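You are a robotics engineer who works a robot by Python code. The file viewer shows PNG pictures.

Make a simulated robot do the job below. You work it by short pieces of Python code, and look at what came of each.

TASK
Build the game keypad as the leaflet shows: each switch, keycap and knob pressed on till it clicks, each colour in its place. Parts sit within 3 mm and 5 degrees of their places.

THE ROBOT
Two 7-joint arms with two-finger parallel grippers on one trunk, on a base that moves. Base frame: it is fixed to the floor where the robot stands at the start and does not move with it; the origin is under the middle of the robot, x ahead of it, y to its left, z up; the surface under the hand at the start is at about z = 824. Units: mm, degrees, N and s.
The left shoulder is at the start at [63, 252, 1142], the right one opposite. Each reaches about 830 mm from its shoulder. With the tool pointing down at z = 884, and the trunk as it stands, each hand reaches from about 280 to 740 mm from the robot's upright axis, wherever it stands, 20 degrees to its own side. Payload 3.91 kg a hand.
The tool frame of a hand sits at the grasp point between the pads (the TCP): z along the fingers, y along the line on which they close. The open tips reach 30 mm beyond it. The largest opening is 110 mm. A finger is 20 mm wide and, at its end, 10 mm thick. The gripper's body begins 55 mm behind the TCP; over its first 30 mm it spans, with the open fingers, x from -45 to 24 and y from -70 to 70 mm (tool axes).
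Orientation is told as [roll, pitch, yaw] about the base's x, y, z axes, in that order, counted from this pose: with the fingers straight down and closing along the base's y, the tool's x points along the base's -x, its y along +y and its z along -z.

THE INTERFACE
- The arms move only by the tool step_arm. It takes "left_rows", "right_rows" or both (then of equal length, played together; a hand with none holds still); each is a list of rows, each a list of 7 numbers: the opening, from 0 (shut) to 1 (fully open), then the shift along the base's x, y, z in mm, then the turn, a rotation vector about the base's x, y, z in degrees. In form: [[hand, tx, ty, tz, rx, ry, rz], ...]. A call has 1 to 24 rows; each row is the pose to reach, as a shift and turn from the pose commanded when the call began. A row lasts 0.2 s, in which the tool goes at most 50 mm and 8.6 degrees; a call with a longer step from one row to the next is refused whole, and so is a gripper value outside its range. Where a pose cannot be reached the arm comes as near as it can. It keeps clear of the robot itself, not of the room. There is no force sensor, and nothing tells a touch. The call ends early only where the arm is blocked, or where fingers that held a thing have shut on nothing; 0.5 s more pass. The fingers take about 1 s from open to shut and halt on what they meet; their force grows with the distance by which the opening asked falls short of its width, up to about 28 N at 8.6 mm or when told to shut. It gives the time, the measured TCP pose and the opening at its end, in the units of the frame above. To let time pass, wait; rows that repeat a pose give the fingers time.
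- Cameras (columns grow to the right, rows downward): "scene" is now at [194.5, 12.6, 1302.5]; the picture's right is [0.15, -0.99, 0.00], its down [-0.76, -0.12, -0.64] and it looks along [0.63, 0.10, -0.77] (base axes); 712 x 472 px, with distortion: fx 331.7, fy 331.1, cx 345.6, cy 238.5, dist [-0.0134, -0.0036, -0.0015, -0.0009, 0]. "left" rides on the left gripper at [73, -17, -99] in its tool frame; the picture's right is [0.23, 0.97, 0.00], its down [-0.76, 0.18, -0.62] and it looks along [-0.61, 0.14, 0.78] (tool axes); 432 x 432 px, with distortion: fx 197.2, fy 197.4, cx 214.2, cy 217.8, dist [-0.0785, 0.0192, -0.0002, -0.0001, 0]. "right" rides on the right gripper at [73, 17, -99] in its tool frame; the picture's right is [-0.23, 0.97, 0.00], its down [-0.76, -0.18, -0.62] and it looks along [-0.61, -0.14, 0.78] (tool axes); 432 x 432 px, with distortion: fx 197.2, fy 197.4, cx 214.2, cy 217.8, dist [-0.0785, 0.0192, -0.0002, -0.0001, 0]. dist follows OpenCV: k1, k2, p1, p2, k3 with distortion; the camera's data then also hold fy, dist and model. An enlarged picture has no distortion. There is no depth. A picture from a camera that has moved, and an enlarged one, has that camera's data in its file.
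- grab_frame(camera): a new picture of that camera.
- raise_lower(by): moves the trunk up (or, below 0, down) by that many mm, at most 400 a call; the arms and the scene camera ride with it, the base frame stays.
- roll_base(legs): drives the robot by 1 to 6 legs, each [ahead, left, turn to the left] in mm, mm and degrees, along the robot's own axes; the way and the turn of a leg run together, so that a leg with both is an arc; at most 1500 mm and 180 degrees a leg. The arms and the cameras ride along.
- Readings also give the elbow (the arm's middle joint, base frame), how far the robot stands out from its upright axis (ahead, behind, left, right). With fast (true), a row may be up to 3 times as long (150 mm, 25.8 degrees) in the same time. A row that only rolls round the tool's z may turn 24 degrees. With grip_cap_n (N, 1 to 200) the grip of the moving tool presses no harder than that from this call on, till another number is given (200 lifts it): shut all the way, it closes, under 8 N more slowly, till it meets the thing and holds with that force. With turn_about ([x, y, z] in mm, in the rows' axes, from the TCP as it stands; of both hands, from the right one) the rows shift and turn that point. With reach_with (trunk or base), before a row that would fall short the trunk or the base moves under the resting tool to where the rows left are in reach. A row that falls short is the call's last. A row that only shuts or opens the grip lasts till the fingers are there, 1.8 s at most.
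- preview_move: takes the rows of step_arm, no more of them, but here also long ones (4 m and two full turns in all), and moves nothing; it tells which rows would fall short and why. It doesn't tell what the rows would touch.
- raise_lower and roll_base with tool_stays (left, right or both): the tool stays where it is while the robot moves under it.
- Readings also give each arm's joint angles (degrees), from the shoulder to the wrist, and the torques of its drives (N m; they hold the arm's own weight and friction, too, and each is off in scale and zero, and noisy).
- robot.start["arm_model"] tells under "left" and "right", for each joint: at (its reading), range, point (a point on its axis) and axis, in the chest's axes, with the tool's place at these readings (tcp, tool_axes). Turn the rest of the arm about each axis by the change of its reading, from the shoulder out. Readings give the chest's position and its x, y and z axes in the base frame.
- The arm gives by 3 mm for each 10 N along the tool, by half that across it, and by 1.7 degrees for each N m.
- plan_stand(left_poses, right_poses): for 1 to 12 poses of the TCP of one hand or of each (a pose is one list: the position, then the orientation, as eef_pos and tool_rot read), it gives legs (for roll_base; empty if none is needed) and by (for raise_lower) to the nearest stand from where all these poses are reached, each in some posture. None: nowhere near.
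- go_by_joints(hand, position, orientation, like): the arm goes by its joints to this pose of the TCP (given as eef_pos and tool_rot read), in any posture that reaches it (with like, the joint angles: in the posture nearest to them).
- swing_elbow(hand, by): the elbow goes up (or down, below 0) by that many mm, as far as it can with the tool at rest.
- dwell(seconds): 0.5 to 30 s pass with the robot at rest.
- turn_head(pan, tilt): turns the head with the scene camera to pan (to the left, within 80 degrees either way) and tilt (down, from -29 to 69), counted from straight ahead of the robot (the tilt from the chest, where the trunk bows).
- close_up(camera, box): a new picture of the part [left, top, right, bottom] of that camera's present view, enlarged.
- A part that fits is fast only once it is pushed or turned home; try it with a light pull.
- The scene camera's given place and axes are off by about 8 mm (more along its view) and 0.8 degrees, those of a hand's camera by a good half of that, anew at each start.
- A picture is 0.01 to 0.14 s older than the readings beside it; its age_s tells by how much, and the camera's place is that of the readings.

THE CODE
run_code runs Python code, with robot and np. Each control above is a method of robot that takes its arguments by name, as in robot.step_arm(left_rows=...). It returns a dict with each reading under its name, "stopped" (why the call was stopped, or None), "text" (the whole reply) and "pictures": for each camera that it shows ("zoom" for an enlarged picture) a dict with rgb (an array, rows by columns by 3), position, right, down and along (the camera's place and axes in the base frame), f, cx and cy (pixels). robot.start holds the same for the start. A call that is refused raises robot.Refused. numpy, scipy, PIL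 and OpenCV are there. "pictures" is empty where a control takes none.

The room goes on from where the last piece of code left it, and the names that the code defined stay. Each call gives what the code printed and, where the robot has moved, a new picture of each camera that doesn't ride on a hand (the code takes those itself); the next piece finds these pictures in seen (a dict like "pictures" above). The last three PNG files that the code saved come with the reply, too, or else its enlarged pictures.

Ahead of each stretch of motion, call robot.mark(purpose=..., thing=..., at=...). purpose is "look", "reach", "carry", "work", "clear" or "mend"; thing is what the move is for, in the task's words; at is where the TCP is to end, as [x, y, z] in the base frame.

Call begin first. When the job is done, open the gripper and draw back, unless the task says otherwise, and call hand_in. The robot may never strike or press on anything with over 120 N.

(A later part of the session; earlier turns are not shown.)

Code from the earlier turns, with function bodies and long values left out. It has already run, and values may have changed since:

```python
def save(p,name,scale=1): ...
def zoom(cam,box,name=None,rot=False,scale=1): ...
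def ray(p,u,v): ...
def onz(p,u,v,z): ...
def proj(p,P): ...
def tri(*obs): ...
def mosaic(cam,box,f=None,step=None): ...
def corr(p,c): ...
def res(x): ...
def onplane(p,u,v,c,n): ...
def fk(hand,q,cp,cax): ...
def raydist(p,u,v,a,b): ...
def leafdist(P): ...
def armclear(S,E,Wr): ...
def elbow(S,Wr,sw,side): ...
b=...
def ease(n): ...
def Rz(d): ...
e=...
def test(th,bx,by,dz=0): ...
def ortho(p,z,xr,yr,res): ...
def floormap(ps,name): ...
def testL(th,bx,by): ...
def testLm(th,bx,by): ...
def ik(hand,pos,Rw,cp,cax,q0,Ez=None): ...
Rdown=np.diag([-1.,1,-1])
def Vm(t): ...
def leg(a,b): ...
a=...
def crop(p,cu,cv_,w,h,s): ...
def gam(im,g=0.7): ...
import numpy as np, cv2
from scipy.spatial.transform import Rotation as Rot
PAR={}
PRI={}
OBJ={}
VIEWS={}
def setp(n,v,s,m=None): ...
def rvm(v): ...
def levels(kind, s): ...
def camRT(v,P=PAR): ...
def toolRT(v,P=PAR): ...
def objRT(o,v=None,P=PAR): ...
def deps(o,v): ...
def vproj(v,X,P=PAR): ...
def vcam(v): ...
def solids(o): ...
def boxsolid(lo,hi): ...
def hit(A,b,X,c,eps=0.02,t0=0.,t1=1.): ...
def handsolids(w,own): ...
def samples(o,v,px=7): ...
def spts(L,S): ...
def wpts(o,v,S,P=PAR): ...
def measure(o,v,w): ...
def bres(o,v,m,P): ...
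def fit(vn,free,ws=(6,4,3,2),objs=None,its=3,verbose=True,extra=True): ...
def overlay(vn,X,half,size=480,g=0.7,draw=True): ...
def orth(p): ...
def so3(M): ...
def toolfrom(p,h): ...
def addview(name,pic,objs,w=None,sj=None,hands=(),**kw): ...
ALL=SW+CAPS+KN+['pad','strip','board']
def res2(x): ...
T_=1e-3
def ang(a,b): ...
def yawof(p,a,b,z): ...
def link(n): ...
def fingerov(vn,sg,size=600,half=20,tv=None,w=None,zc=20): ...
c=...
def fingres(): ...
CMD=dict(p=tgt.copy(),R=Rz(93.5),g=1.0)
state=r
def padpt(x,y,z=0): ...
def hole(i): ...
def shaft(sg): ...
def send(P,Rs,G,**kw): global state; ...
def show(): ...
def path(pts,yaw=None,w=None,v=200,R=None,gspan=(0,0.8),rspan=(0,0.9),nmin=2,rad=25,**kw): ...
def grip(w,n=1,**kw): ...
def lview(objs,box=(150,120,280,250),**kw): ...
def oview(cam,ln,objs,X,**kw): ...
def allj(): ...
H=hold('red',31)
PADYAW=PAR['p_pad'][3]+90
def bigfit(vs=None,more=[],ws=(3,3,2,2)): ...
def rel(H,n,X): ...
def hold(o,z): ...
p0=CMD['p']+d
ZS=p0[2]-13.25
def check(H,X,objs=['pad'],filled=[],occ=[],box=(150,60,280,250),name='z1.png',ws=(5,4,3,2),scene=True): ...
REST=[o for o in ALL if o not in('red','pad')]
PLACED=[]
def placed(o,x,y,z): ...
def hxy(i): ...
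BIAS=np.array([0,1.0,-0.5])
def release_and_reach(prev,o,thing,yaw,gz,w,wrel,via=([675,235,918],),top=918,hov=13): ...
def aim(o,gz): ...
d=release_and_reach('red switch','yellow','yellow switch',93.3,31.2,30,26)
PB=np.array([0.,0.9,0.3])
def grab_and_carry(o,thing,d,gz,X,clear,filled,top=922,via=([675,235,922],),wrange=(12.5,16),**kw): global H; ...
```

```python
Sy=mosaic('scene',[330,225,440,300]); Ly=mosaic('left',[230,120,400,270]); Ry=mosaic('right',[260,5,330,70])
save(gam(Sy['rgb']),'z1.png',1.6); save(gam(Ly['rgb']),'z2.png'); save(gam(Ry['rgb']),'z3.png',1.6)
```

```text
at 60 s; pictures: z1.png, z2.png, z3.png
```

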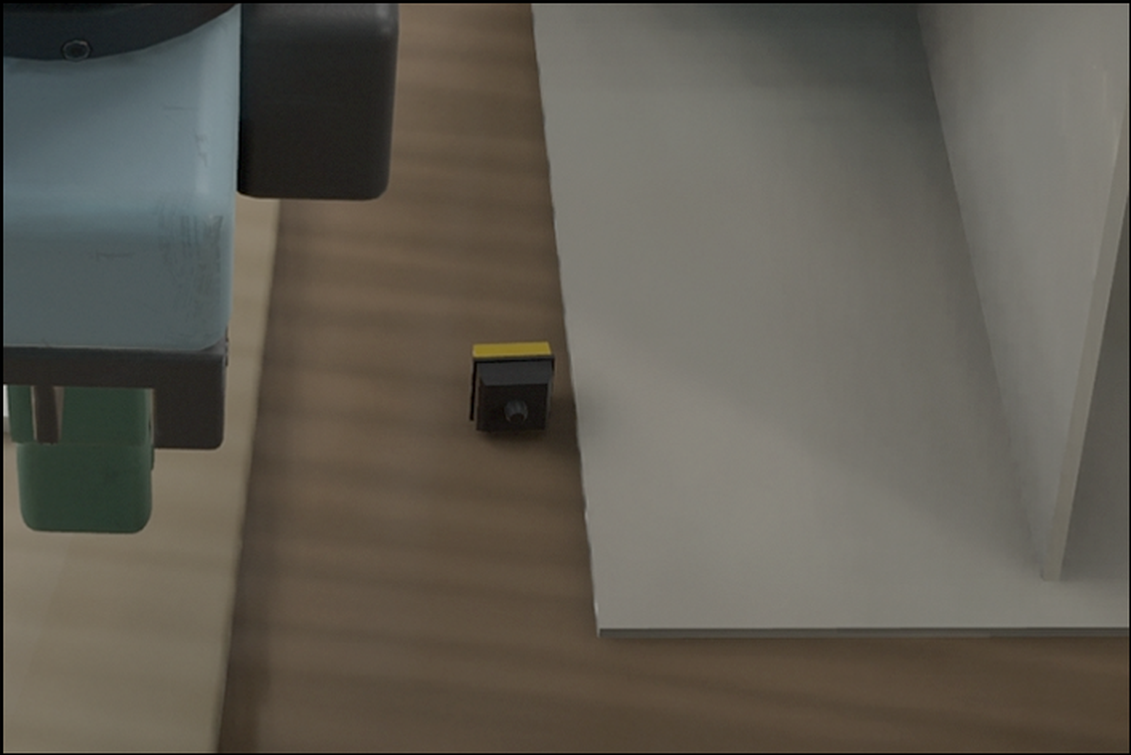

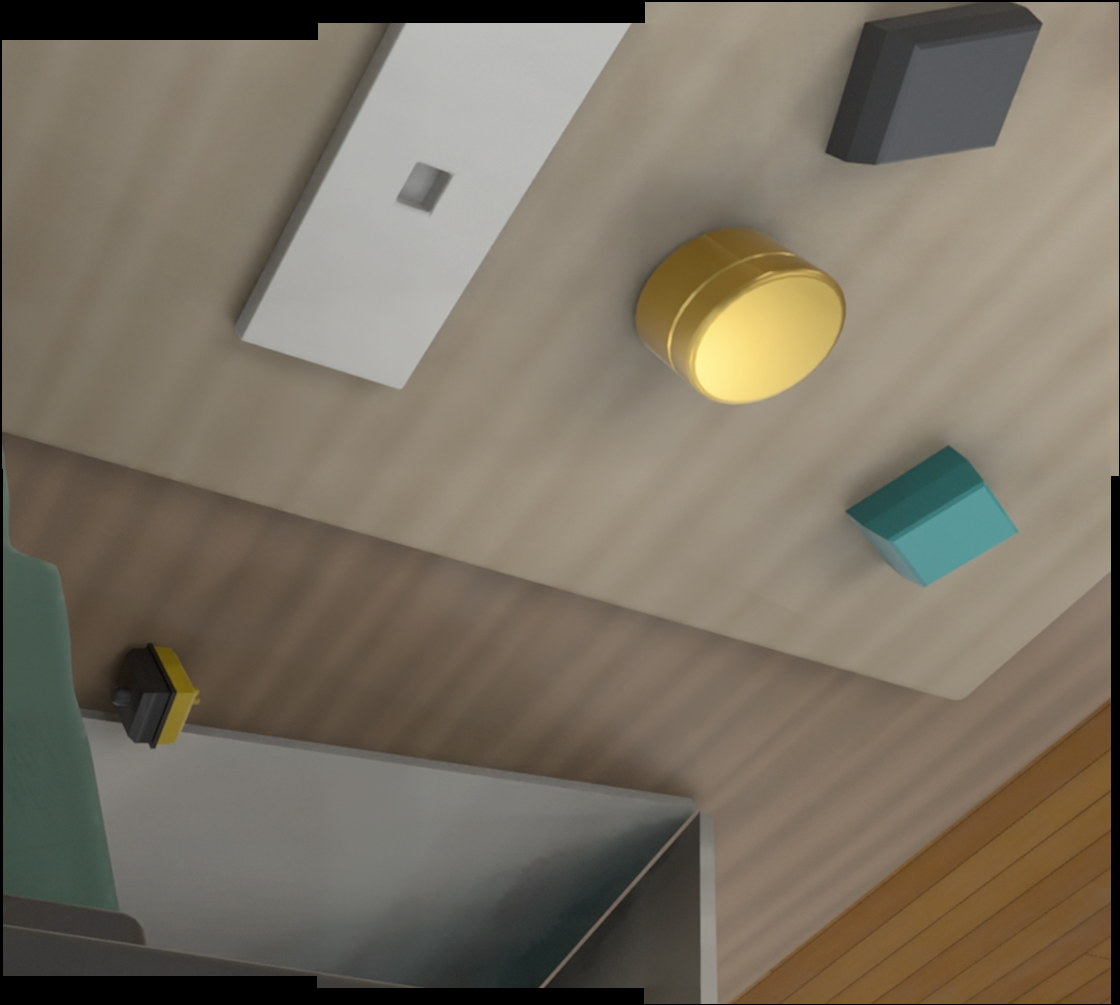

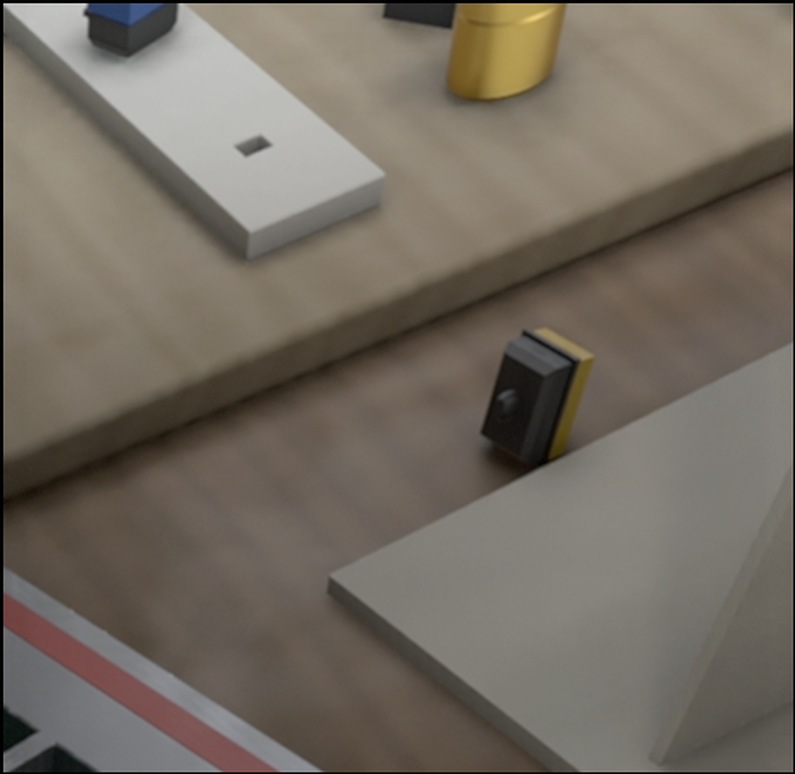

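```python
OBJ['yl']=dict(kind='sw'); 
addview('Ly',Ly,['yl','strip','board','knob1','teal','black'],0.3,sj=[1,1,1,.1,.1,.1]); addview('Ry',Ry,['yl','strip','board','knob1','blue'],110,sj=[2,2,1.5,.1,.1,.1]); addview('Sy',Sy,['yl'],110,sj=[1,1,1,.05,.05,.05])
PAR['j_Ry']=PAR['j_R9'].copy()
for v in('Ly','Ry'): fit([v],['j_'+v],objs=REST,ws=(14,8,4,3))
pin,e=tri((vcam(VIEWS['Sy']),516/1.6,415/1.6),(vcam(VIEWS['Ly']),115,698),(vcam(VIEWS['Ry']),500/1.6,403/1.6)); print('pin',pin,e)
a,e=tri((vcam(VIEWS['Sy']),472/1.6,358/1.6),(vcam(VIEWS['Ly']),174,692),(vcam(VIEWS['Ry']),526/1.6,331/1.6)); print(a,e)
b,e=tri((vcam(VIEWS['Sy']),555/1.6,356/1.6),(vcam(VIEWS['Ly']),155,748),(vcam(VIEWS['Ry']),578/1.6,364/1.6)); print(b,e)
az=ang(a,b)+90; sdir=Rz(az)@[1,0,0]; c=(a+b)/2-[0,0,7.75]-sdir*1.4; ax=Rz(az)@[0,1,0]*97
setp('p_yl',[*c,az,ax[0],ax[1]],[3,3,3,10,10,10])
fit(['Ly','Ry','Sy'],['p_yl','j_Sy'],ws=(6,4,3,2)); Ry_,ty_=objRT('yl'); print(ty_,Ry_)
for uv in[(600,629),(570,345),(545,125)]: print('plate edge',tri((vcam(VIEWS['Sy']),600/1.6,629/1.6),(vcam(VIEWS['Ry']),329/1.6,575/1.6))[0],onz(vcam(VIEWS['Sy']),uv[0]/1.6,uv[1]/1.6,828))
save(np.hstack([overlay(v,ty_,18,500,g=0.5) for v in('Ly','Ry','Sy')]),'z1.png')
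```

```text
Traceback (most recent call last):
  File "code50", line 4, in <module>
    for v in('Ly','Ry'): fit([v],['j_'+v],objs=REST,ws=(14,8,4,3))
                         ~~~^^^^^^^^^^^^^^^^^^^^^^^^^^^^^^^^^^^^^^
KeyError: 'p_yl'
at 60 s; pictures: none, as the robot has not moved
```

```python
setp('p_yl',[547,268,833,0,0,0],1)
for v in('Ly','Ry'): fit([v],['j_'+v],objs=REST,ws=(14,8,4,3))
pin,e=tri((vcam(VIEWS['Sy']),516/1.6,415/1.6),(vcam(VIEWS['Ly']),115,698),(vcam(VIEWS['Ry']),500/1.6,403/1.6)); print('pin',pin,e)
a,e=tri((vcam(VIEWS['Sy']),472/1.6,358/1.6),(vcam(VIEWS['Ly']),174,692),(vcam(VIEWS['Ry']),526/1.6,331/1.6)); print(a,e)
b,e=tri((vcam(VIEWS['Sy']),555/1.6,356/1.6),(vcam(VIEWS['Ly']),155,748),(vcam(VIEWS['Ry']),578/1.6,364/1.6)); print(b,e)
az=ang(a,b)+90; sdir=Rz(az)@[1,0,0]; c=(a+b)/2-[0,0,7.75]-sdir*1.4; ax=Rz(az)@[0,1,0]*97
setp('p_yl',[*c,az,ax[0],ax[1]],[3,3,3,10,10,10])
fit(['Ly','Ry','Sy'],['p_yl','j_Sy'],ws=(6,4,3,2)); Ry_,ty_=objRT('yl'); print(ty_,Ry_)
for uv in[(600,629),(570,345),(545,125)]: print('plate edge',tri((vcam(VIEWS['Sy']),600/1.6,629/1.6),(vcam(VIEWS['Ry']),329/1.6,575/1.6))[0],onz(vcam(VIEWS['Sy']),uv[0]/1.6,uv[1]/1.6,828))
save(np.hstack([overlay(v,ty_,18,500,g=0.5) for v in('Ly','Ry','Sy')]),'z1.png')
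```

```text
Ly n 259 med 0.19 jit [-0.09 -0.07  0.47 -0.16 -0.01  0.1 ]
Ry n 56 med 0.51 jit [ 1.69  1.17  2.51 -0.04 -0.16 -0.03]
pin [547.57 268.96 833.64] [0.21634932016969652, 0.31071969007655587, 0.11605483944955118]
[539.66 259.58 838.83] [0.1667339396682947, 0.1299551457082859, 0.09911424620317541]
[536.2  274.83 838.53] [0.17865837990514868, 0.4499246965577072, 0.3969134594832146]
Ly n 41 med 0.36 jit [-0.09 -0.07  0.47 -0.16 -0.01  0.1 ]
Ry n 23 med 0.49 jit [ 1.69  1.17  2.51 -0.04 -0.16 -0.03]
Sy n 38 med 0.16 jit [ 0.06 -0.3   0.06 -0.01 -0.    0.01]
[539.86 267.21 831.65] [[ 0.17  0.2  -0.96]
 [ 0.04 -0.98 -0.2 ]
 [-0.98 -0.01 -0.17]]
plate edge [588.64 288.4  826.68] [589.76 288.32 828.  ]
plate edge [588.64 288.4  826.68] [524.53 277.39 828.  ]
plate edge [588.64 288.4  826.68] [466.67 267.33 828.  ]
at 60 s; pictures: z1.png
```

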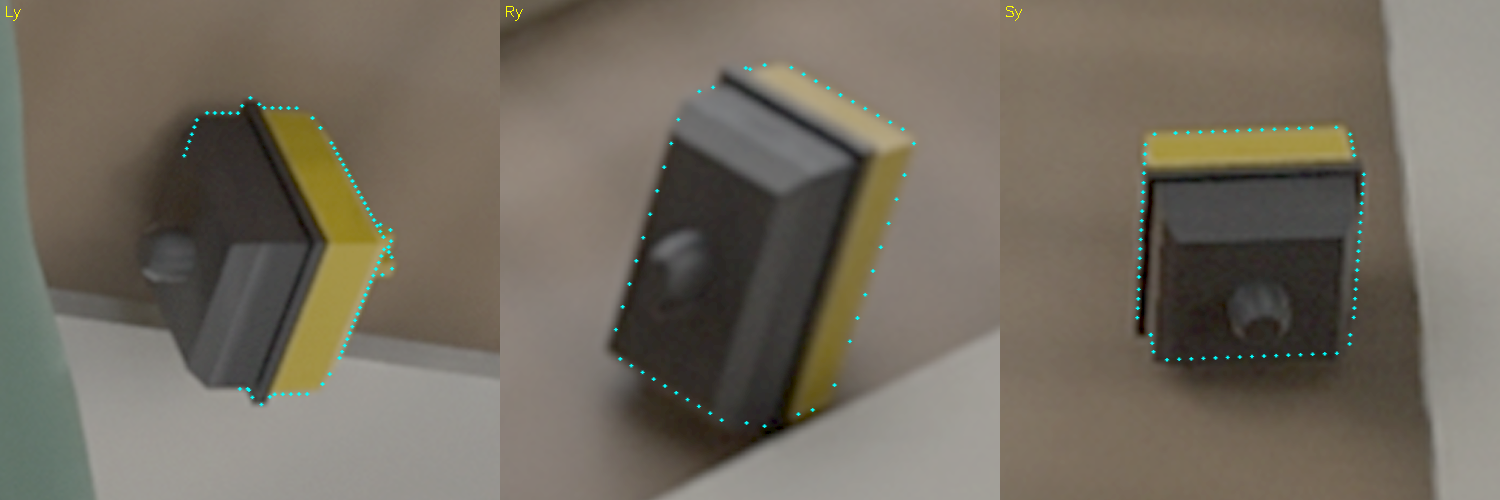

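```python
def boxpts(lo,hi,n=4): return np.array(np.meshgrid(*[np.linspace(a,b,n) for a,b in zip(lo,hi)])).reshape(3,-1).T
HP=np.vstack([boxpts([-48,-72,-110],[28,72,-53]),boxpts([40,-45,-150],[115,10,-78]),boxpts([-40,-40,-150],[40,40,-110])])
def handroom(p,R):
    Rt=R@Rdown; X=HP@Rt.T+p; wr=p-190*Rt[:,2]
    return min(leafdist(X).min(),leafdist(wr)[0]-58),X[:,2].min()
def lean(az,phi): return rvm(Rz(az)@[0,1,0]*phi)   # wrist leans toward az
e1=Rz(11.8)@[1,0,0]; R1=lean(11.8,28)@Rz(191.8); T1=R1@Rdown; print(T1)
A=np.array([*(ty_+e1*1.0)[:2],828.6]); G1=A-T1@[10,0,30]; pre1=G1-T1[:,2]*18; print(G1,pre1)
rv=Rot.from_matrix(R1@CMD['R'].T).as_rotvec(degrees=True); mid=G1-T1[:,2]*50
for f in np.linspace(0,1,6): print(handroom(CMD['p']+(mid-CMD['p'])*f,rvm(rv*f)@CMD['R']))
print(handroom(G1,R1))
def prev(poses_):
    rows=[[0.2,*map(float,p-CMD['p']),*map(float,Rot.from_matrix(R@CMD['R'].T).as_rotvec(degrees=True))] for p,R in poses_]
    return robot.preview_move(left_rows=rows)['text'][:260]
for AZ in (48,30):
    Q=Rz(AZ-191.8); c2=np.array([630,-100,840.3]); G2=c2+Q@(G1-ty_); R2=Q@R1
    R3=lean(AZ,57)@Rz(AZ); G3=c2-(R3@Rdown)@[0,0,28]; R4=lean(AZ,57-100)@Rz(AZ); G4=np.array([563,-20,843])-(R4@Rdown)@[0,0,28]
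    print(AZ,prev([(mid,R1),(G1,R1),(mid,R1),(np.array([620,100,915]),Rz(-60)@R1),(G2+[0,0,30],R2),(G2,R2),(G2+[0,0,20],Rz(AZ)),(G3,R3),(G3+[0,0,40],R3),(G4+[0,0,40],R4),(G4,R4),(np.array([563,-20,880]),Rz(AZ)),(hole(1)+[0,0,40],Rz(106))]),handroom(G3,R3),handroom(G4,R4))
    for g_,R_ in((G1,R1),(G2,R2),(G3,R3),(G4,R4)): print(*ik('left',g_,R_@Rdown,state['chest position'],state['chest axes'],state['left_joint angles'],1070))
```

```text
[[ 0.86  0.2  -0.46]
 [ 0.18 -0.98 -0.1 ]
 [-0.47  0.   -0.88]]
[545.98 268.49 859.78] [554.25 270.22 875.68]
(np.float64(44.682101518160984), np.float64(976.3222840932515))
(np.float64(54.97595390118768), np.float64(964.8714623416546))
(np.float64(54.29700807330536), np.float64(954.6776935483986))
(np.float64(52.723391876000804), np.float64(946.4532158083182))
(np.float64(51.722858705581416), np.float64(931.3928297499201))
(np.float64(53.19014718984775), np.float64(918.8112055791919))
(np.float64(47.40806688224184), np.float64(874.6638259362455))
48 every row is in reach (np.float64(286.02187310009117), np.float64(844.1595745748368)) (np.float64(256.85395679849256), np.float64(842.0936809644447))
[103.81  20.21 -93.64  95.37  49.6  -86.64  98.07] 0.006069027852262342
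[  78.62   70.05  -58.57   86.59  104.35  -94.98 -110.92] 0.007289832144963192
[  91.98   66.29 -101.7   130.55   13.85 -107.18  -53.66] 0.004635990743640577
[  97.89   49.44  -82.41   55.19  121.18  -99.72 -119.73] 0.008886480111390547
30 every row is in reach (np.float64(324.49109114804133), np.float64(844.1595745748368)) (np.float64(240.28740809078266), np.float64(842.0936809644448))
[103.81  20.21 -93.64  95.37  49.6  -86.64  98.07] 0.006069027852262342
[  84.86   66.34  -64.8    84.15  100.9  -101.58 -125.62] 0.008576366948173765
[ 70.44  77.04 -82.86 135.88  -0.48 -89.41 -68.87] 0.007309976246638727
[ 100.43   40.8   -84.92   45.18  114.21 -109.96 -136.08] 0.01119912815686651
at 60 s; pictures: scene
```

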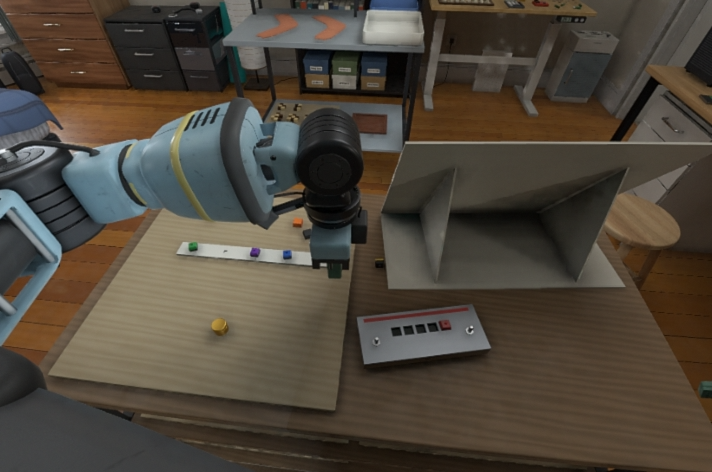

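```python
R1=lean(11.8,26)@Rz(191.8); T1=R1@Rdown; G1=A-T1@[10,0,30]; pre1=G1-T1[:,2]*18; mid=G1-T1[:,2]*50; print(handroom(G1,R1),handroom(mid,R1))
robot.mark(purpose='mend',thing='yellow switch',at=G1.tolist())
CMD['g']=0.0
path([mid,pre1],R=R1,w=26,rspan=(0,0.85),gspan=(0,0.5),grip_cap_n=7)
n=lview(['yl','strip','board','pad'],box=(100,0,380,260)); fit([n],['j_'+n],ws=(20,12,8,4,3))
Rt,tt=toolRT(VIEWS[n]); print('to go',A-(tt+Rt@[10,0,30]),T1[:,2]*18,Rot.from_matrix(Rt@T1.T).as_rotvec(degrees=True))
m=oview('right',n,['yl','pad','strip'],ty_); PAR['j_'+m]=PAR['j_R9'].copy(); fit([m],['j_'+m],ws=(8,5,3))
save(np.hstack([overlay(n,ty_,25,520),fingerov(n,0,520,30,zc=30),fingerov(m,0,520,45,tv=n,zc=30)]),'z1.png')
```

```text
(np.float64(39.814415397474434), np.float64(879.6407865874569)) (np.float64(44.22657086759152), np.float64(924.5804889024153))
t 63.2 cmd [552.63 269.88 876.13] eef [552.6, 270.1, 876.8] [0.1, -25.9, -168.4] w 26.0 tau [17.37, -1.27, 8.58, 1.98, -0.34, 0.0, 0.08] elbow [707.8, -15.1, 1024.9] leaflet gap 52
L14 n 117 med 0.41 jit [ 0.71 -2.12  1.39  0.66  0.13  0.04]
to go [ -7.73  -1.44 -17.53] [ -7.72  -1.61 -16.18] [ 0.68  0.05 -0.03]
R14 n 31 med 0.31 jit [ 1.69  0.65  0.67 -0.11  0.07 -0.03]
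at 63 s; pictures: scene, z1.png
```

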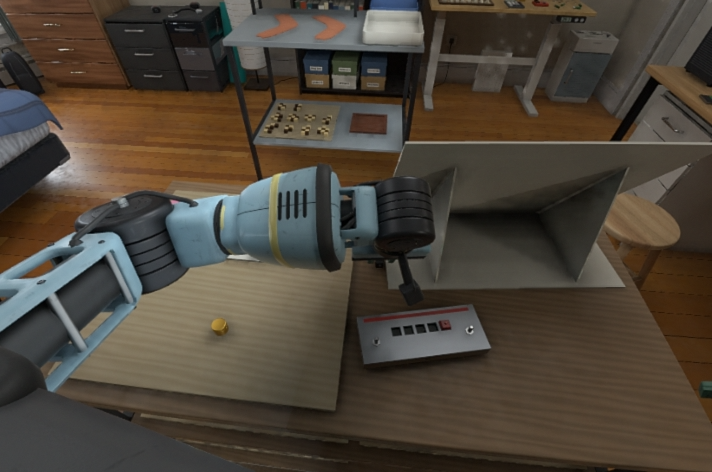

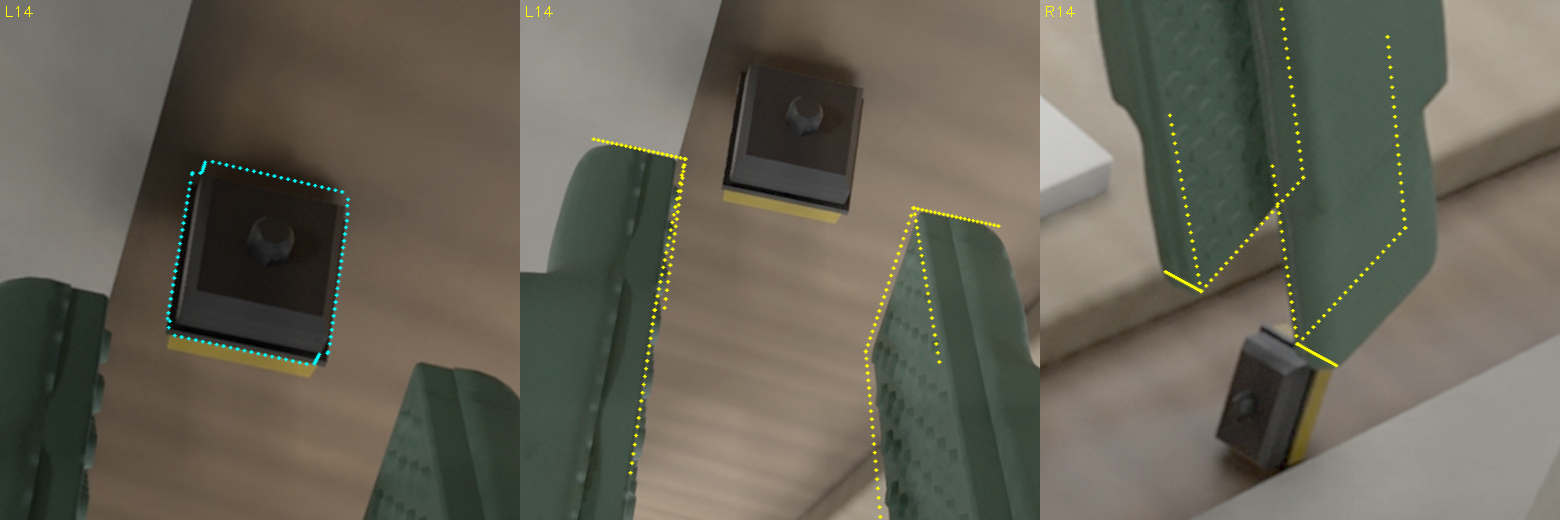

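```python
PAR['j_'+n][:]=0; fit([n],['j_'+n],objs=['yl','strip'],ws=(8,6,4,3))
Rt,tt=toolRT(VIEWS[n]); d=A-(tt+Rt@[10,0,30]); print('to go',d,T1[:,2]*18)
im0=overlay(n,ty_,25,520)
assert np.linalg.norm(d-T1[:,2]*18)<2.5
path([CMD['p']+d],nmin=4); grip(0,grip_cap_n=7)
def snap(X=None,cams=('left','right','scene'),half=22,size=520):
    ims=[]
    for cam in cams:
        p=robot.grab_frame(camera=cam)['pictures'][cam]; Xc=X if X is not None else CMD['p']+CMD['R']@Rdown@[0,0,30]
        pc=corr(p,PAR['m_'+cam]); u,v=proj(pc,Xc)[0]; q=corr(mosaic(cam,[u-59,v-39,u+59,v+39] if cam=='scene' else [u-34,v-34,u+34,v+34]),PAR['m_'+cam])
        u,v=proj(q,Xc)[0]; h=2*half*q['f']/((Xc-q['position'])@q['along']); ims.append(cv2.resize(gam(crop(q,u,v,h,h,size/h)['rgb'],0.6),(size,size)))
    return np.hstack(ims)
save(np.hstack([im0,snap(ty_,('left','right'))]),'z1.png')
```

```text
L14 n 84 med 0.19 jit [ 2.43 -0.26  1.41 -0.05 -0.12 -0.01]
to go [ -9.59  -2.92 -17.55] [ -7.72  -1.61 -16.18]
Traceback (most recent call last):
  File "code54", line 4, in <module>
    assert np.linalg.norm(d-T1[:,2]*18)<2.5
           ^^^^^^^^^^^^^^^^^^^^^^^^^^^^^^^^
AssertionError
at 63 s; pictures: none, as the robot has not moved
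```

```python
save(np.hstack([im0,fingerov(m,0,520,35,tv=n,zc=30)]),'z1.png')
```

```text
at 63 s; pictures: z1.png
```

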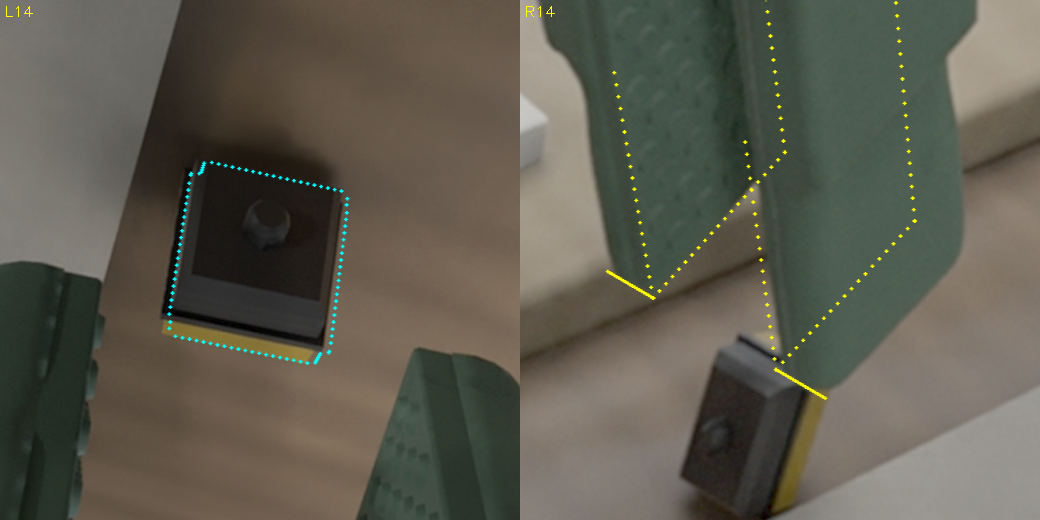

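```python
d=np.array([-8.4,-1.7,-16.8])
path([CMD['p']+d],nmin=4); grip(0,grip_cap_n=7)
def snap(X=None,cams=('left','right','scene'),half=22,size=520):
    ims=[]
    for cam in cams:
        p=robot.grab_frame(camera=cam)['pictures'][cam]; Xc=X if X is not None else CMD['p']+CMD['R']@Rdown@[0,0,30]
        pc=corr(p,PAR['m_'+cam]); u,v=proj(pc,Xc)[0]; q=corr(mosaic(cam,[u-59,v-39,u+59,v+39] if cam=='scene' else [u-34,v-34,u+34,v+34]),PAR['m_'+cam])
        u,v=proj(q,Xc)[0]; h=2*half*q['f']/((Xc-q['position'])@q['along']); ims.append(cv2.resize(gam(crop(q,u,v,h,h,size/h)['rgb'],0.6),(size,size)))
    return np.hstack(ims)
save(snap(ty_,('left','right')),'z1.png')
```

```text
t 64.3 cmd [544.23 268.18 859.33] eef [545.4, 266.6, 859.3] [0.1, -25.9, -168.4] w 26.0 tau [17.11, -0.07, 8.51, 2.29, -0.4, 0.07, 0.08] elbow [712.4, -10.4, 1021.7] leaflet gap 51
t 65.5 cmd [544.23 268.18 859.33] eef [545.5, 266.4, 859.2] [0.1, -25.9, -168.4] w 14.8 tau [17.42, -0.99, 8.68, 1.83, -0.4, 0.03, 0.09] elbow [712.4, -10.4, 1021.7] leaflet gap 52
at 66 s; pictures: scene, z1.png
```

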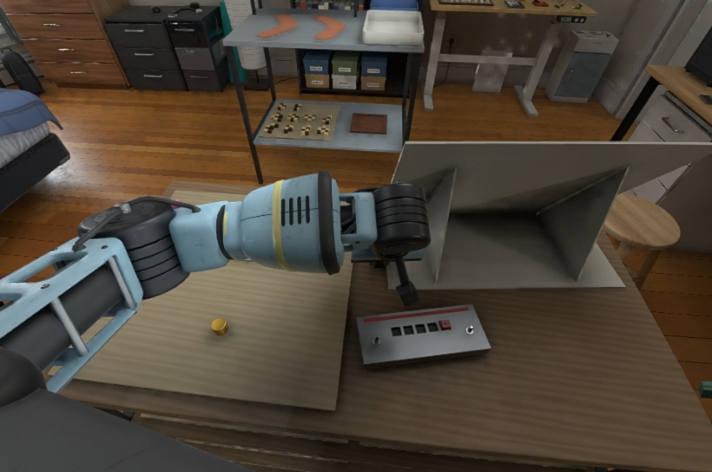

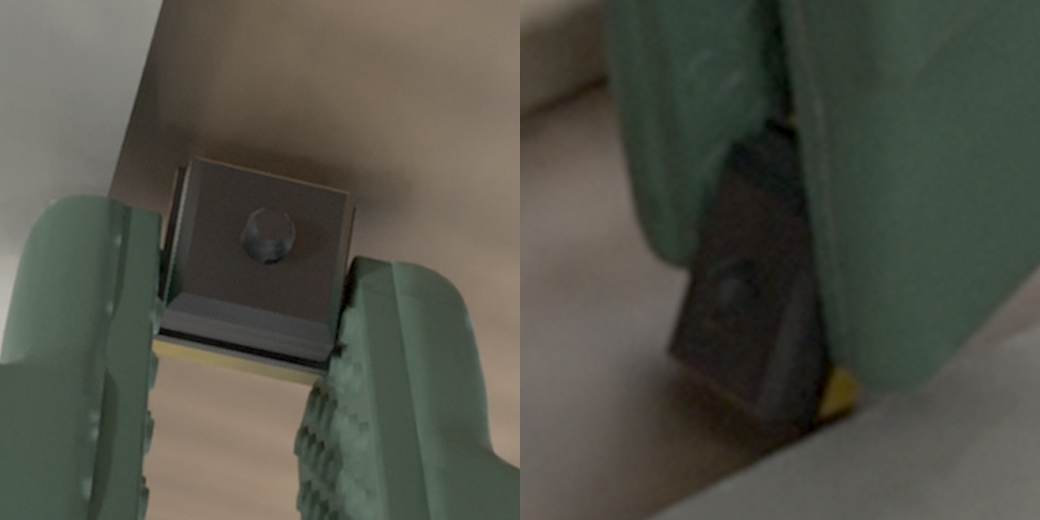

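```python
AZ=48; ZB=PAR['p_board'][2]
pt=T1.T@(ty_-G1); Rpt=T1.T@Ry_; print(pt,ZB)
R2=lean(AZ+180,50)@Rz(AZ); T2=R2@Rdown; c2=np.array([640,-95,ZB+7.6]); G2=c2-T2@pt; print((T2@Rpt)[:,2],G2,handroom(G2,R2))
up=CMD['p']-T1[:,2]*50
print(prev([(up,R1),(np.array([625,150,905]),rvm(Rot.from_matrix(R2@R1.T).as_rotvec(degrees=True)*.25)@R1),(G2+[0,0,35],R2),(G2,R2)]))
robot.mark(purpose='mend',thing='yellow switch',at=G2.tolist())
path([up,[625,170,905],G2+[0,0,45],G2+[0,0,22]],R=R2,rspan=(0.17,0.95),v=150,rad=50)
save(snap(c2+[0,0,22],('left','scene')),'z1.png'); a=zoom('scene',[40,220,280,380],'z2.png',scale=1.5)
```

```text
[ 7.76 -0.   27.69] 832.6510740933967
[0.65 0.72 0.24] [ 629.14 -107.06  864.  ] (np.float64(349.86831405238587), np.float64(826.0409682213528))
every row is in reach
t 71.2 cmd [ 629.14 -107.06  886.  ] eef [631.5, -105.6, 886.4] [0.4, -49.8, 47.6] w 14.7 tau [12.77, 7.34, 8.1, 0.39, 0.56, -0.29, 0.1] elbow [834.9, -238.0, 1067.1] leaflet gap 444
at 71 s; pictures: scene, z1.png, z2.png
```

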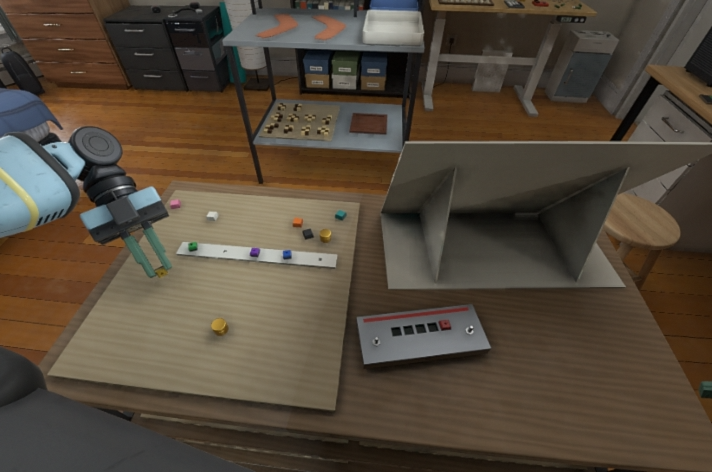

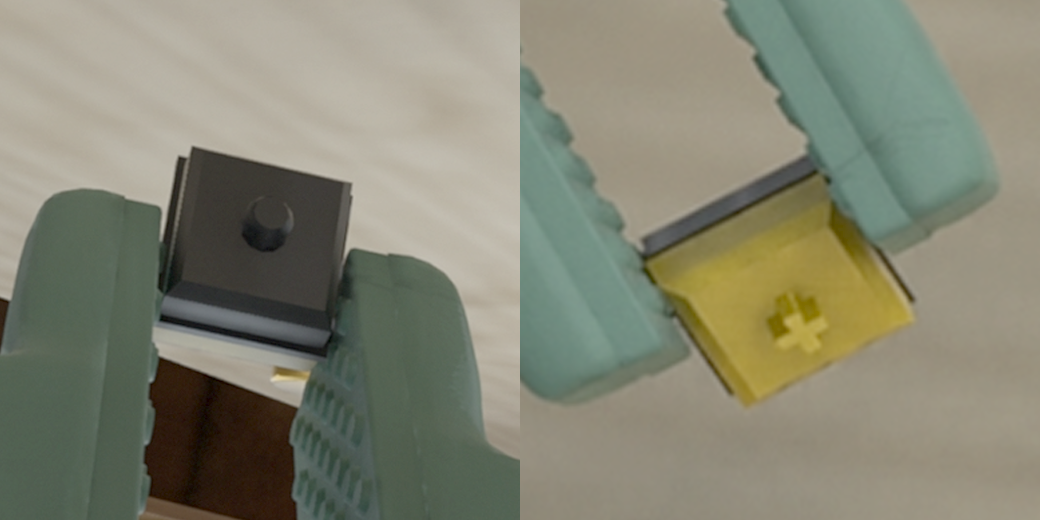

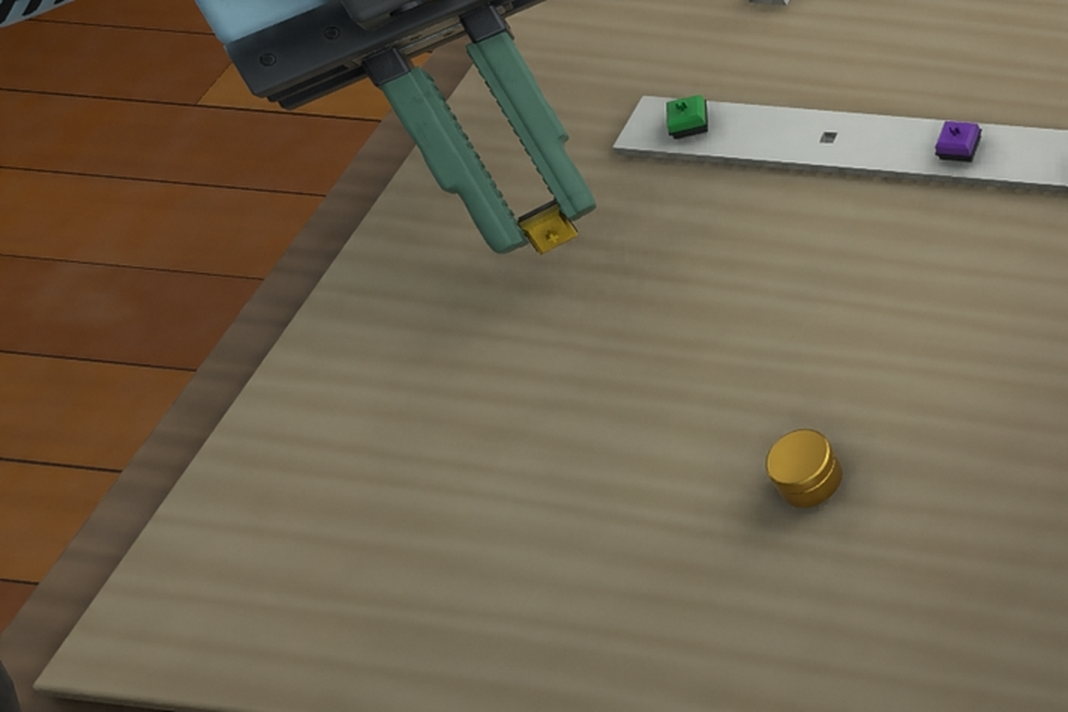

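```python
def setlying(name,c,az,el,sig=[3,3,3,5,8,8]):
    OBJ[name]=dict(kind='sw'); ax=Rz(az)@[0,1,0]*(90-el); setp('p_'+name,[*c,az,ax[0],ax[1]],sig)
setlying('y2',c2+[2,1.5,22],AZ,24)
n=lview(['y2','knob2','board'],box=(150,120,290,230))
k=oview('scene',n,['y2','green','strip','knob2','purple'],c2,box=[130,230,270,340]); VIEWS[k]['hands']=[]
fit([k],['j_'+k],objs=REST,ws=(8,5,3,2)); fit([n],['j_'+n],objs=REST,ws=(12,8,4,3))
fit([n,k],['p_y2'],ws=(10,8,6,4,3,2)); Ry2,ty2=objRT('y2'); print(ty2,Ry2,np.degrees(np.arcsin(Ry2[2,2])))
save(np.hstack([overlay(n,ty2,18,520),overlay(k,ty2,18,520),fingerov(k,0,520,30,tv=n,zc=30)]),'z1.png')
```

```text
S15 n 238 med 0.20 jit [ 1.22 -0.95  0.65  0.11  0.06 -0.06]
L15 n 18 med 0.17 jit [ 0.42 -0.17  0.66 -0.09  0.05  0.02]
L15 n 68 med 0.28 jit [ 0.42 -0.17  0.66 -0.09  0.05  0.02]
S15 n 67 med 0.30 jit [ 1.22 -0.95  0.65  0.11  0.06 -0.06]
[641.89 -94.44 862.43] [[ 0.13 -0.75  0.65]
 [ 0.18  0.66  0.73]
 [-0.98  0.02  0.22]] 12.705468987376873
at 71 s; pictures: z1.png
```

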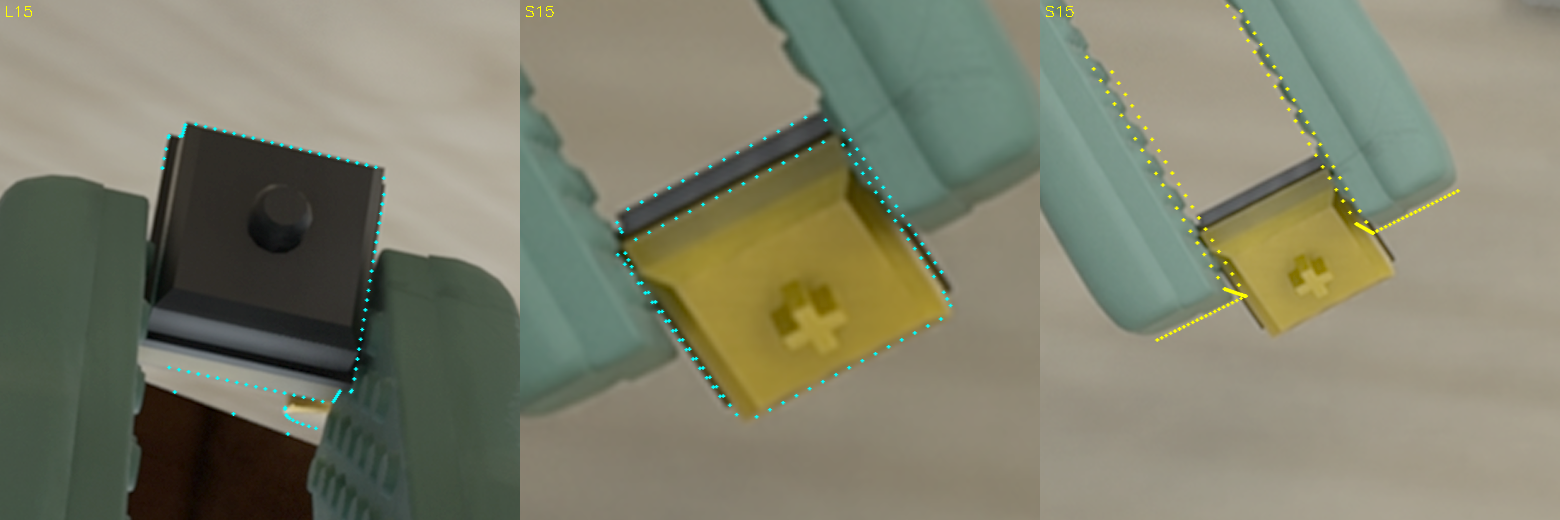

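```python
path([CMD['p']-[0,0,22.0]],nmin=5); grip(28)
n=lview(['y2','knob2','board'],box=(150,120,290,230))
k=oview('scene',n,['y2','green','strip','knob2','purple'],c2,box=[130,230,270,340]); VIEWS[k]['hands']=[]
VIEWS['L15']['objs'].remove('y2'); VIEWS['S15']['objs'].remove('y2'); PAR['p_y2'][2]-=22.2; PRI['p_y2'][0][2]-=22
fit([k],['j_'+k],objs=REST,ws=(8,5,3,2)); fit([n],['j_'+n],objs=REST,ws=(12,8,4,3))
fit([n,k],['p_y2'],ws=(10,8,6,4,3,2)); Ry2,ty2=objRT('y2'); print(ty2,Ry2,np.degrees(np.arcsin(Ry2[2,2])))
save(np.hstack([overlay(n,ty2,18,520),overlay(k,ty2,18,520),fingerov(k,0,520,30,tv=n,zc=30)]),'z1.png')
```

```text
t 72.5 cmd [ 629.14 -107.06  864.  ] eef [630.4, -107.1, 864.8] [0.3, -50.0, 47.6] w 14.7 tau [12.63, 6.92, 7.33, -0.34, 0.35, -0.2, 0.04] elbow [829.7, -232.6, 1062.9] leaflet gap 446
t 73.1 cmd [ 629.14 -107.06  864.  ] eef [629.5, -106.8, 863.4] [0.3, -50.0, 47.6] w 27.9 tau [13.91, 8.44, 8.31, 0.89, 0.65, -0.49, 0.08] elbow [830.4, -231.8, 1062.4] leaflet gap 446
S16 n 228 med 0.19 jit [ 1.14 -0.92  0.54  0.1   0.06 -0.05]
L16 n 56 med 0.22 jit [ 0.71  0.52 -0.24 -0.06 -0.02 -0.  ]
L16 n 88 med 0.28 jit [ 0.71  0.52 -0.24 -0.06 -0.02 -0.  ]
S16 n 64 med 0.54 jit [ 1.14 -0.92  0.54  0.1   0.06 -0.05]
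[640.8  -95.54 840.41] [[ 0.08 -0.75  0.66]
 [ 0.09  0.67  0.74]
 [-0.99 -0.    0.12]] 7.002262320823391
at 73 s; pictures: scene, z1.png
```

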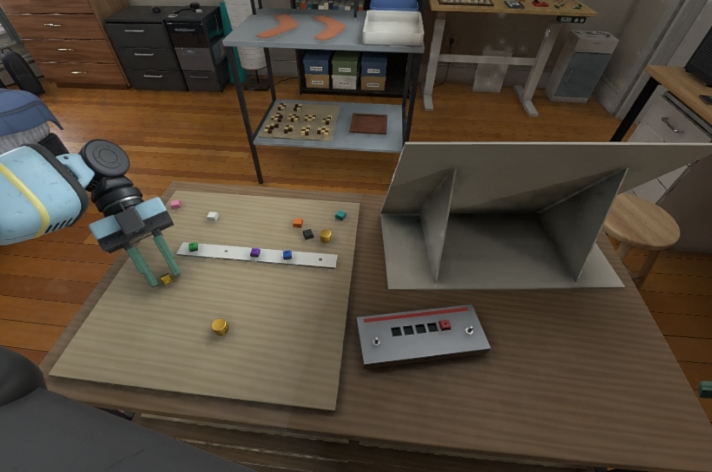

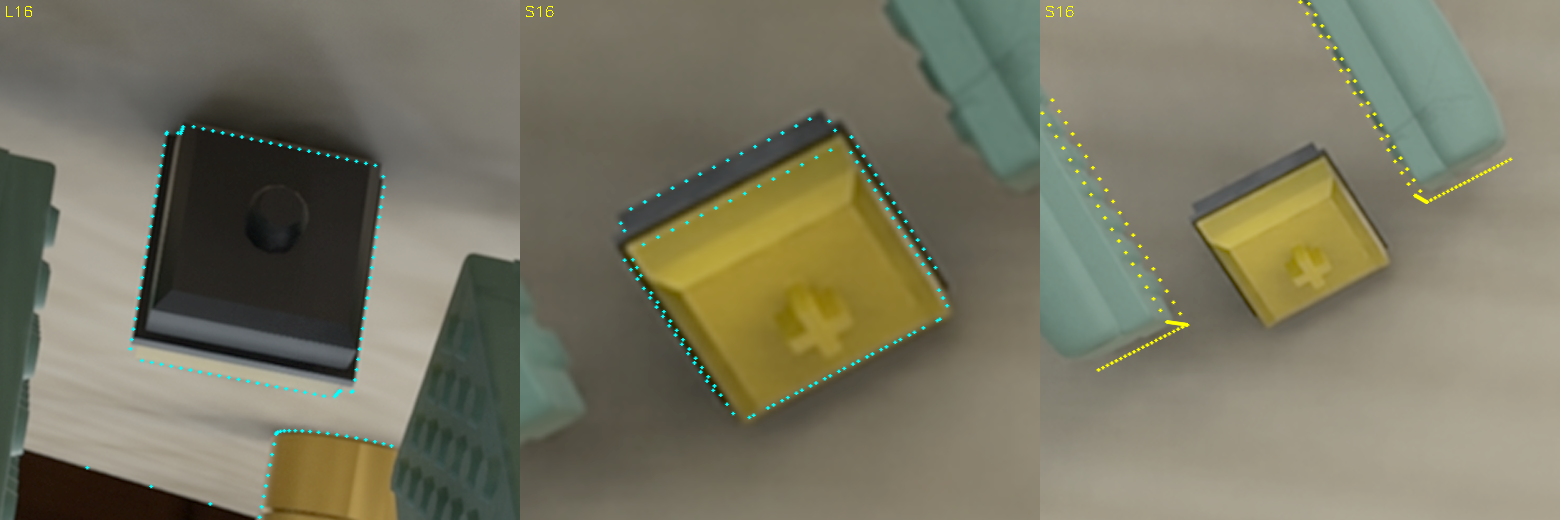

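```python
def ppath(pts,R,pivot,w=None,n=None,rspan=(0,1),gspan=(0,.5),rad=15,**kw):
    """like path, but pts are places of a point that rides with the tool"""
    pv=np.array(pivot,float); Q=[CMD['p']+CMD['R']@Rdown@pv]+[np.array(p,float) for p in pts]; D=[Q[0]]
    for a,b,c in zip(Q,Q[1:],Q[2:]):
        la,lc=np.linalg.norm(a-b),np.linalg.norm(c-b); A_=b+(a-b)/la*min(rad,la*.5); B_=b+(c-b)/lc*min(rad,lc*.5)
        D+=[(1-t)**2*A_+2*t*(1-t)*b+t*t*B_ for t in np.linspace(0,1,9)]
    D=np.array(D+[Q[-1]]); L=np.r_[0,np.cumsum(np.linalg.norm(np.diff(D,axis=0),axis=1))]
    rv=Rot.from_matrix(R@CMD['R'].T).as_rotvec(degrees=True); n=n or int(np.ceil(np.linalg.norm(rv)/(rspan[1]-rspan[0])/6.2))
    s=ease(n); t=np.arange(1,n+1)/n; P=np.stack([np.interp(s*L[-1],L,D[:,k]) for k in range(3)],1)
    f=np.clip((t-rspan[0])/(rspan[1]-rspan[0]),0,1); f=0.5*f+0.5*(0.5-0.5*np.cos(np.pi*f)); Rs=[rvm(rv*x)@CMD['R'] for x in f]
    g1=CMD['g'] if w is None else w/110; fg=np.clip((t-gspan[0])/(gspan[1]-gspan[0]),0,1)
    r=send([p-R_@Rdown@pv for p,R_ in zip(P,Rs)],Rs,[CMD['g']+(g1-CMD['g'])*x for x in fg],**kw); show(); return r
e2=Rz(AZ)@[1,0,0]; R3=lean(AZ+0.3,54)@Rz(AZ+0.3); T3=R3@Rdown; tipc=np.array([*ty2[:2],842.6])
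G3=tipc-T3@[0,0,30]; print(handroom(G3,R3),prev([(tipc+[0,0,38],Rz(AZ)),(G3,R3)]))
ppath([tipc+[0,0,6]],R3,[0,0,30],w=32)
n=lview(['y2','board','green','strip','white','pink'],box=(110,110,330,260))
k=oview('scene',n,['y2','green','strip','knob2','purple'],c2,box=[130,230,270,340])
fit([n],['j_'+n],objs=REST,ws=(16,10,6,4,3))
save(np.hstack([overlay(n,ty2,18,520),overlay(n,ty2,70,520),overlay(k,ty2,30,520)]),'z1.png')
```

```text
(np.float64(285.6063404103788), np.float64(852.5533602102778)) every row is in reach
t 76.9 cmd [656.95 -77.42 866.23] eef [658.9, -77.6, 867.2] [-0.2, 53.8, 48.0] w 30.9 tau [8.97, 5.08, 6.67, 2.12, -0.64, -0.48, 0.1] elbow [854.5, -244.6, 1057.8] leaflet gap 298
L17 n 227 med 0.25 jit [ 0.29  0.09 -0.23  0.07 -0.09 -0.1 ]
at 77 s; pictures: scene, z1.png
```

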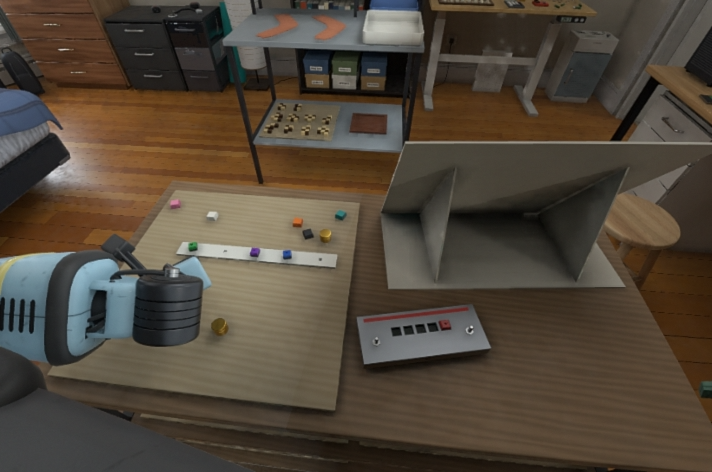

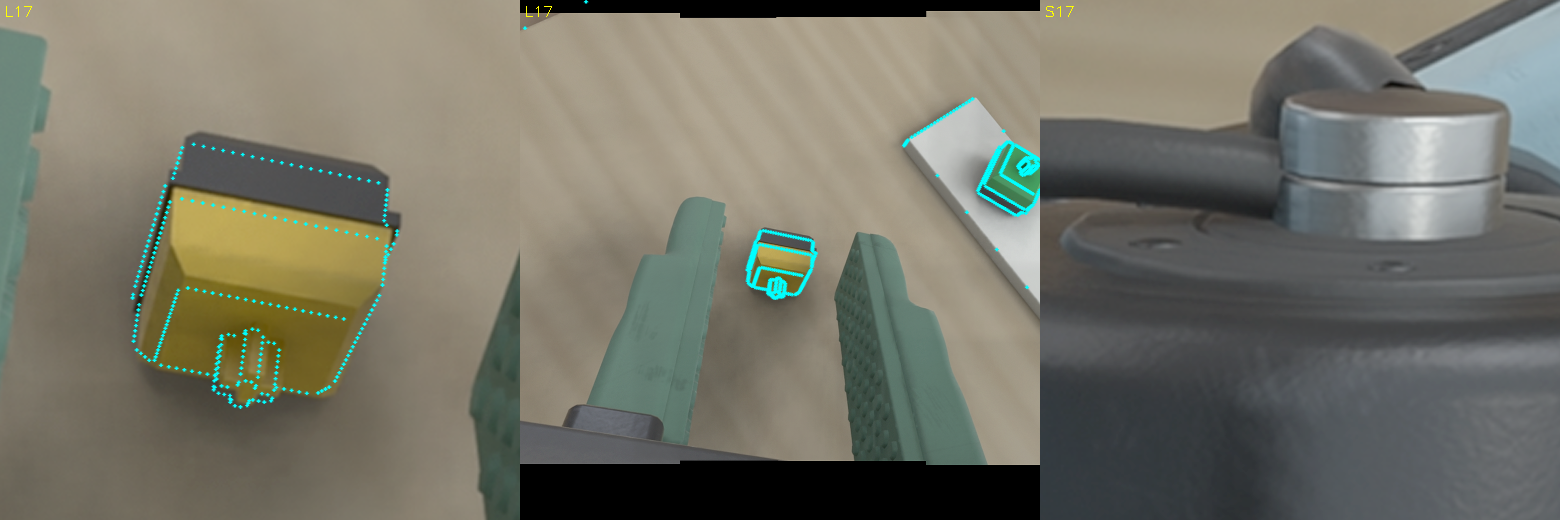

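```python
del VIEWS['S17']
setlying('y2',ty2,AZ+.3,14,sig=[2,2,.3,3,8,8])
fit(['L16','S16','L17'],['p_y2','j_L17','j_L16'],ws=(6,4,3,2)); Ry2,ty2=objRT('y2'); print(ty2,Ry2,np.degrees(np.arcsin(Ry2[2,2])))
Rt,tt=toolRT(VIEWS['L17']); tipc=np.array([*(ty2-0.5*e2)[:2],842.5]); d=tipc-(tt+Rt@[0,0,30]); print('to go',d)
print('corner A in switch axes',Ry2.T@(tipc+Rt@[10,0,0]-ty2),'B',Ry2.T@(tipc+Rt@[-10,0,0]-ty2))
im0=overlay('L17',ty2,18,520)
path([CMD['p']+d],nmin=3); grip(0,grip_cap_n=7)
save(np.hstack([im0,snap(ty2,('left',))]),'z1.png')
```

```text
L16 n 147 med 0.26 jit [-0.22 -0.35  0.09 -0.13  0.   -0.06]
S16 n 63 med 0.15 jit [ 1.14 -0.92  0.54  0.1   0.06 -0.05]
L17 n 423 med 0.26 jit [ 0.26  0.03 -0.44  0.06 -0.   -0.14]
[640.64 -95.45 840.38] [[ 0.15 -0.75  0.64]
 [ 0.17  0.66  0.73]
 [-0.97  0.    0.22]] 12.84623056022118
to go [-1.86 -0.84 -6.78]
corner A in switch axes [-11.36   0.12  -3.97] B [ 7.   -0.09  3.94]
t 78.0 cmd [655.09 -78.26 859.46] eef [655.5, -77.4, 859.7] [-0.2, 54.0, 47.8] w 30.9 tau [9.01, 5.15, 6.7, 1.96, -0.68, -0.37, 0.16] elbow [855.2, -244.0, 1055.2] leaflet gap 298
t 79.5 cmd [655.09 -78.26 859.46] eef [655.5, -77.3, 859.6] [-0.2, 54.0, 47.8] w 14.9 tau [9.74, 5.99, 7.02, 2.39, -0.6, -0.44, 0.1] elbow [855.2, -244.0, 1055.2] leaflet gap 298
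at 80 s; pictures: scene, z1.png
```

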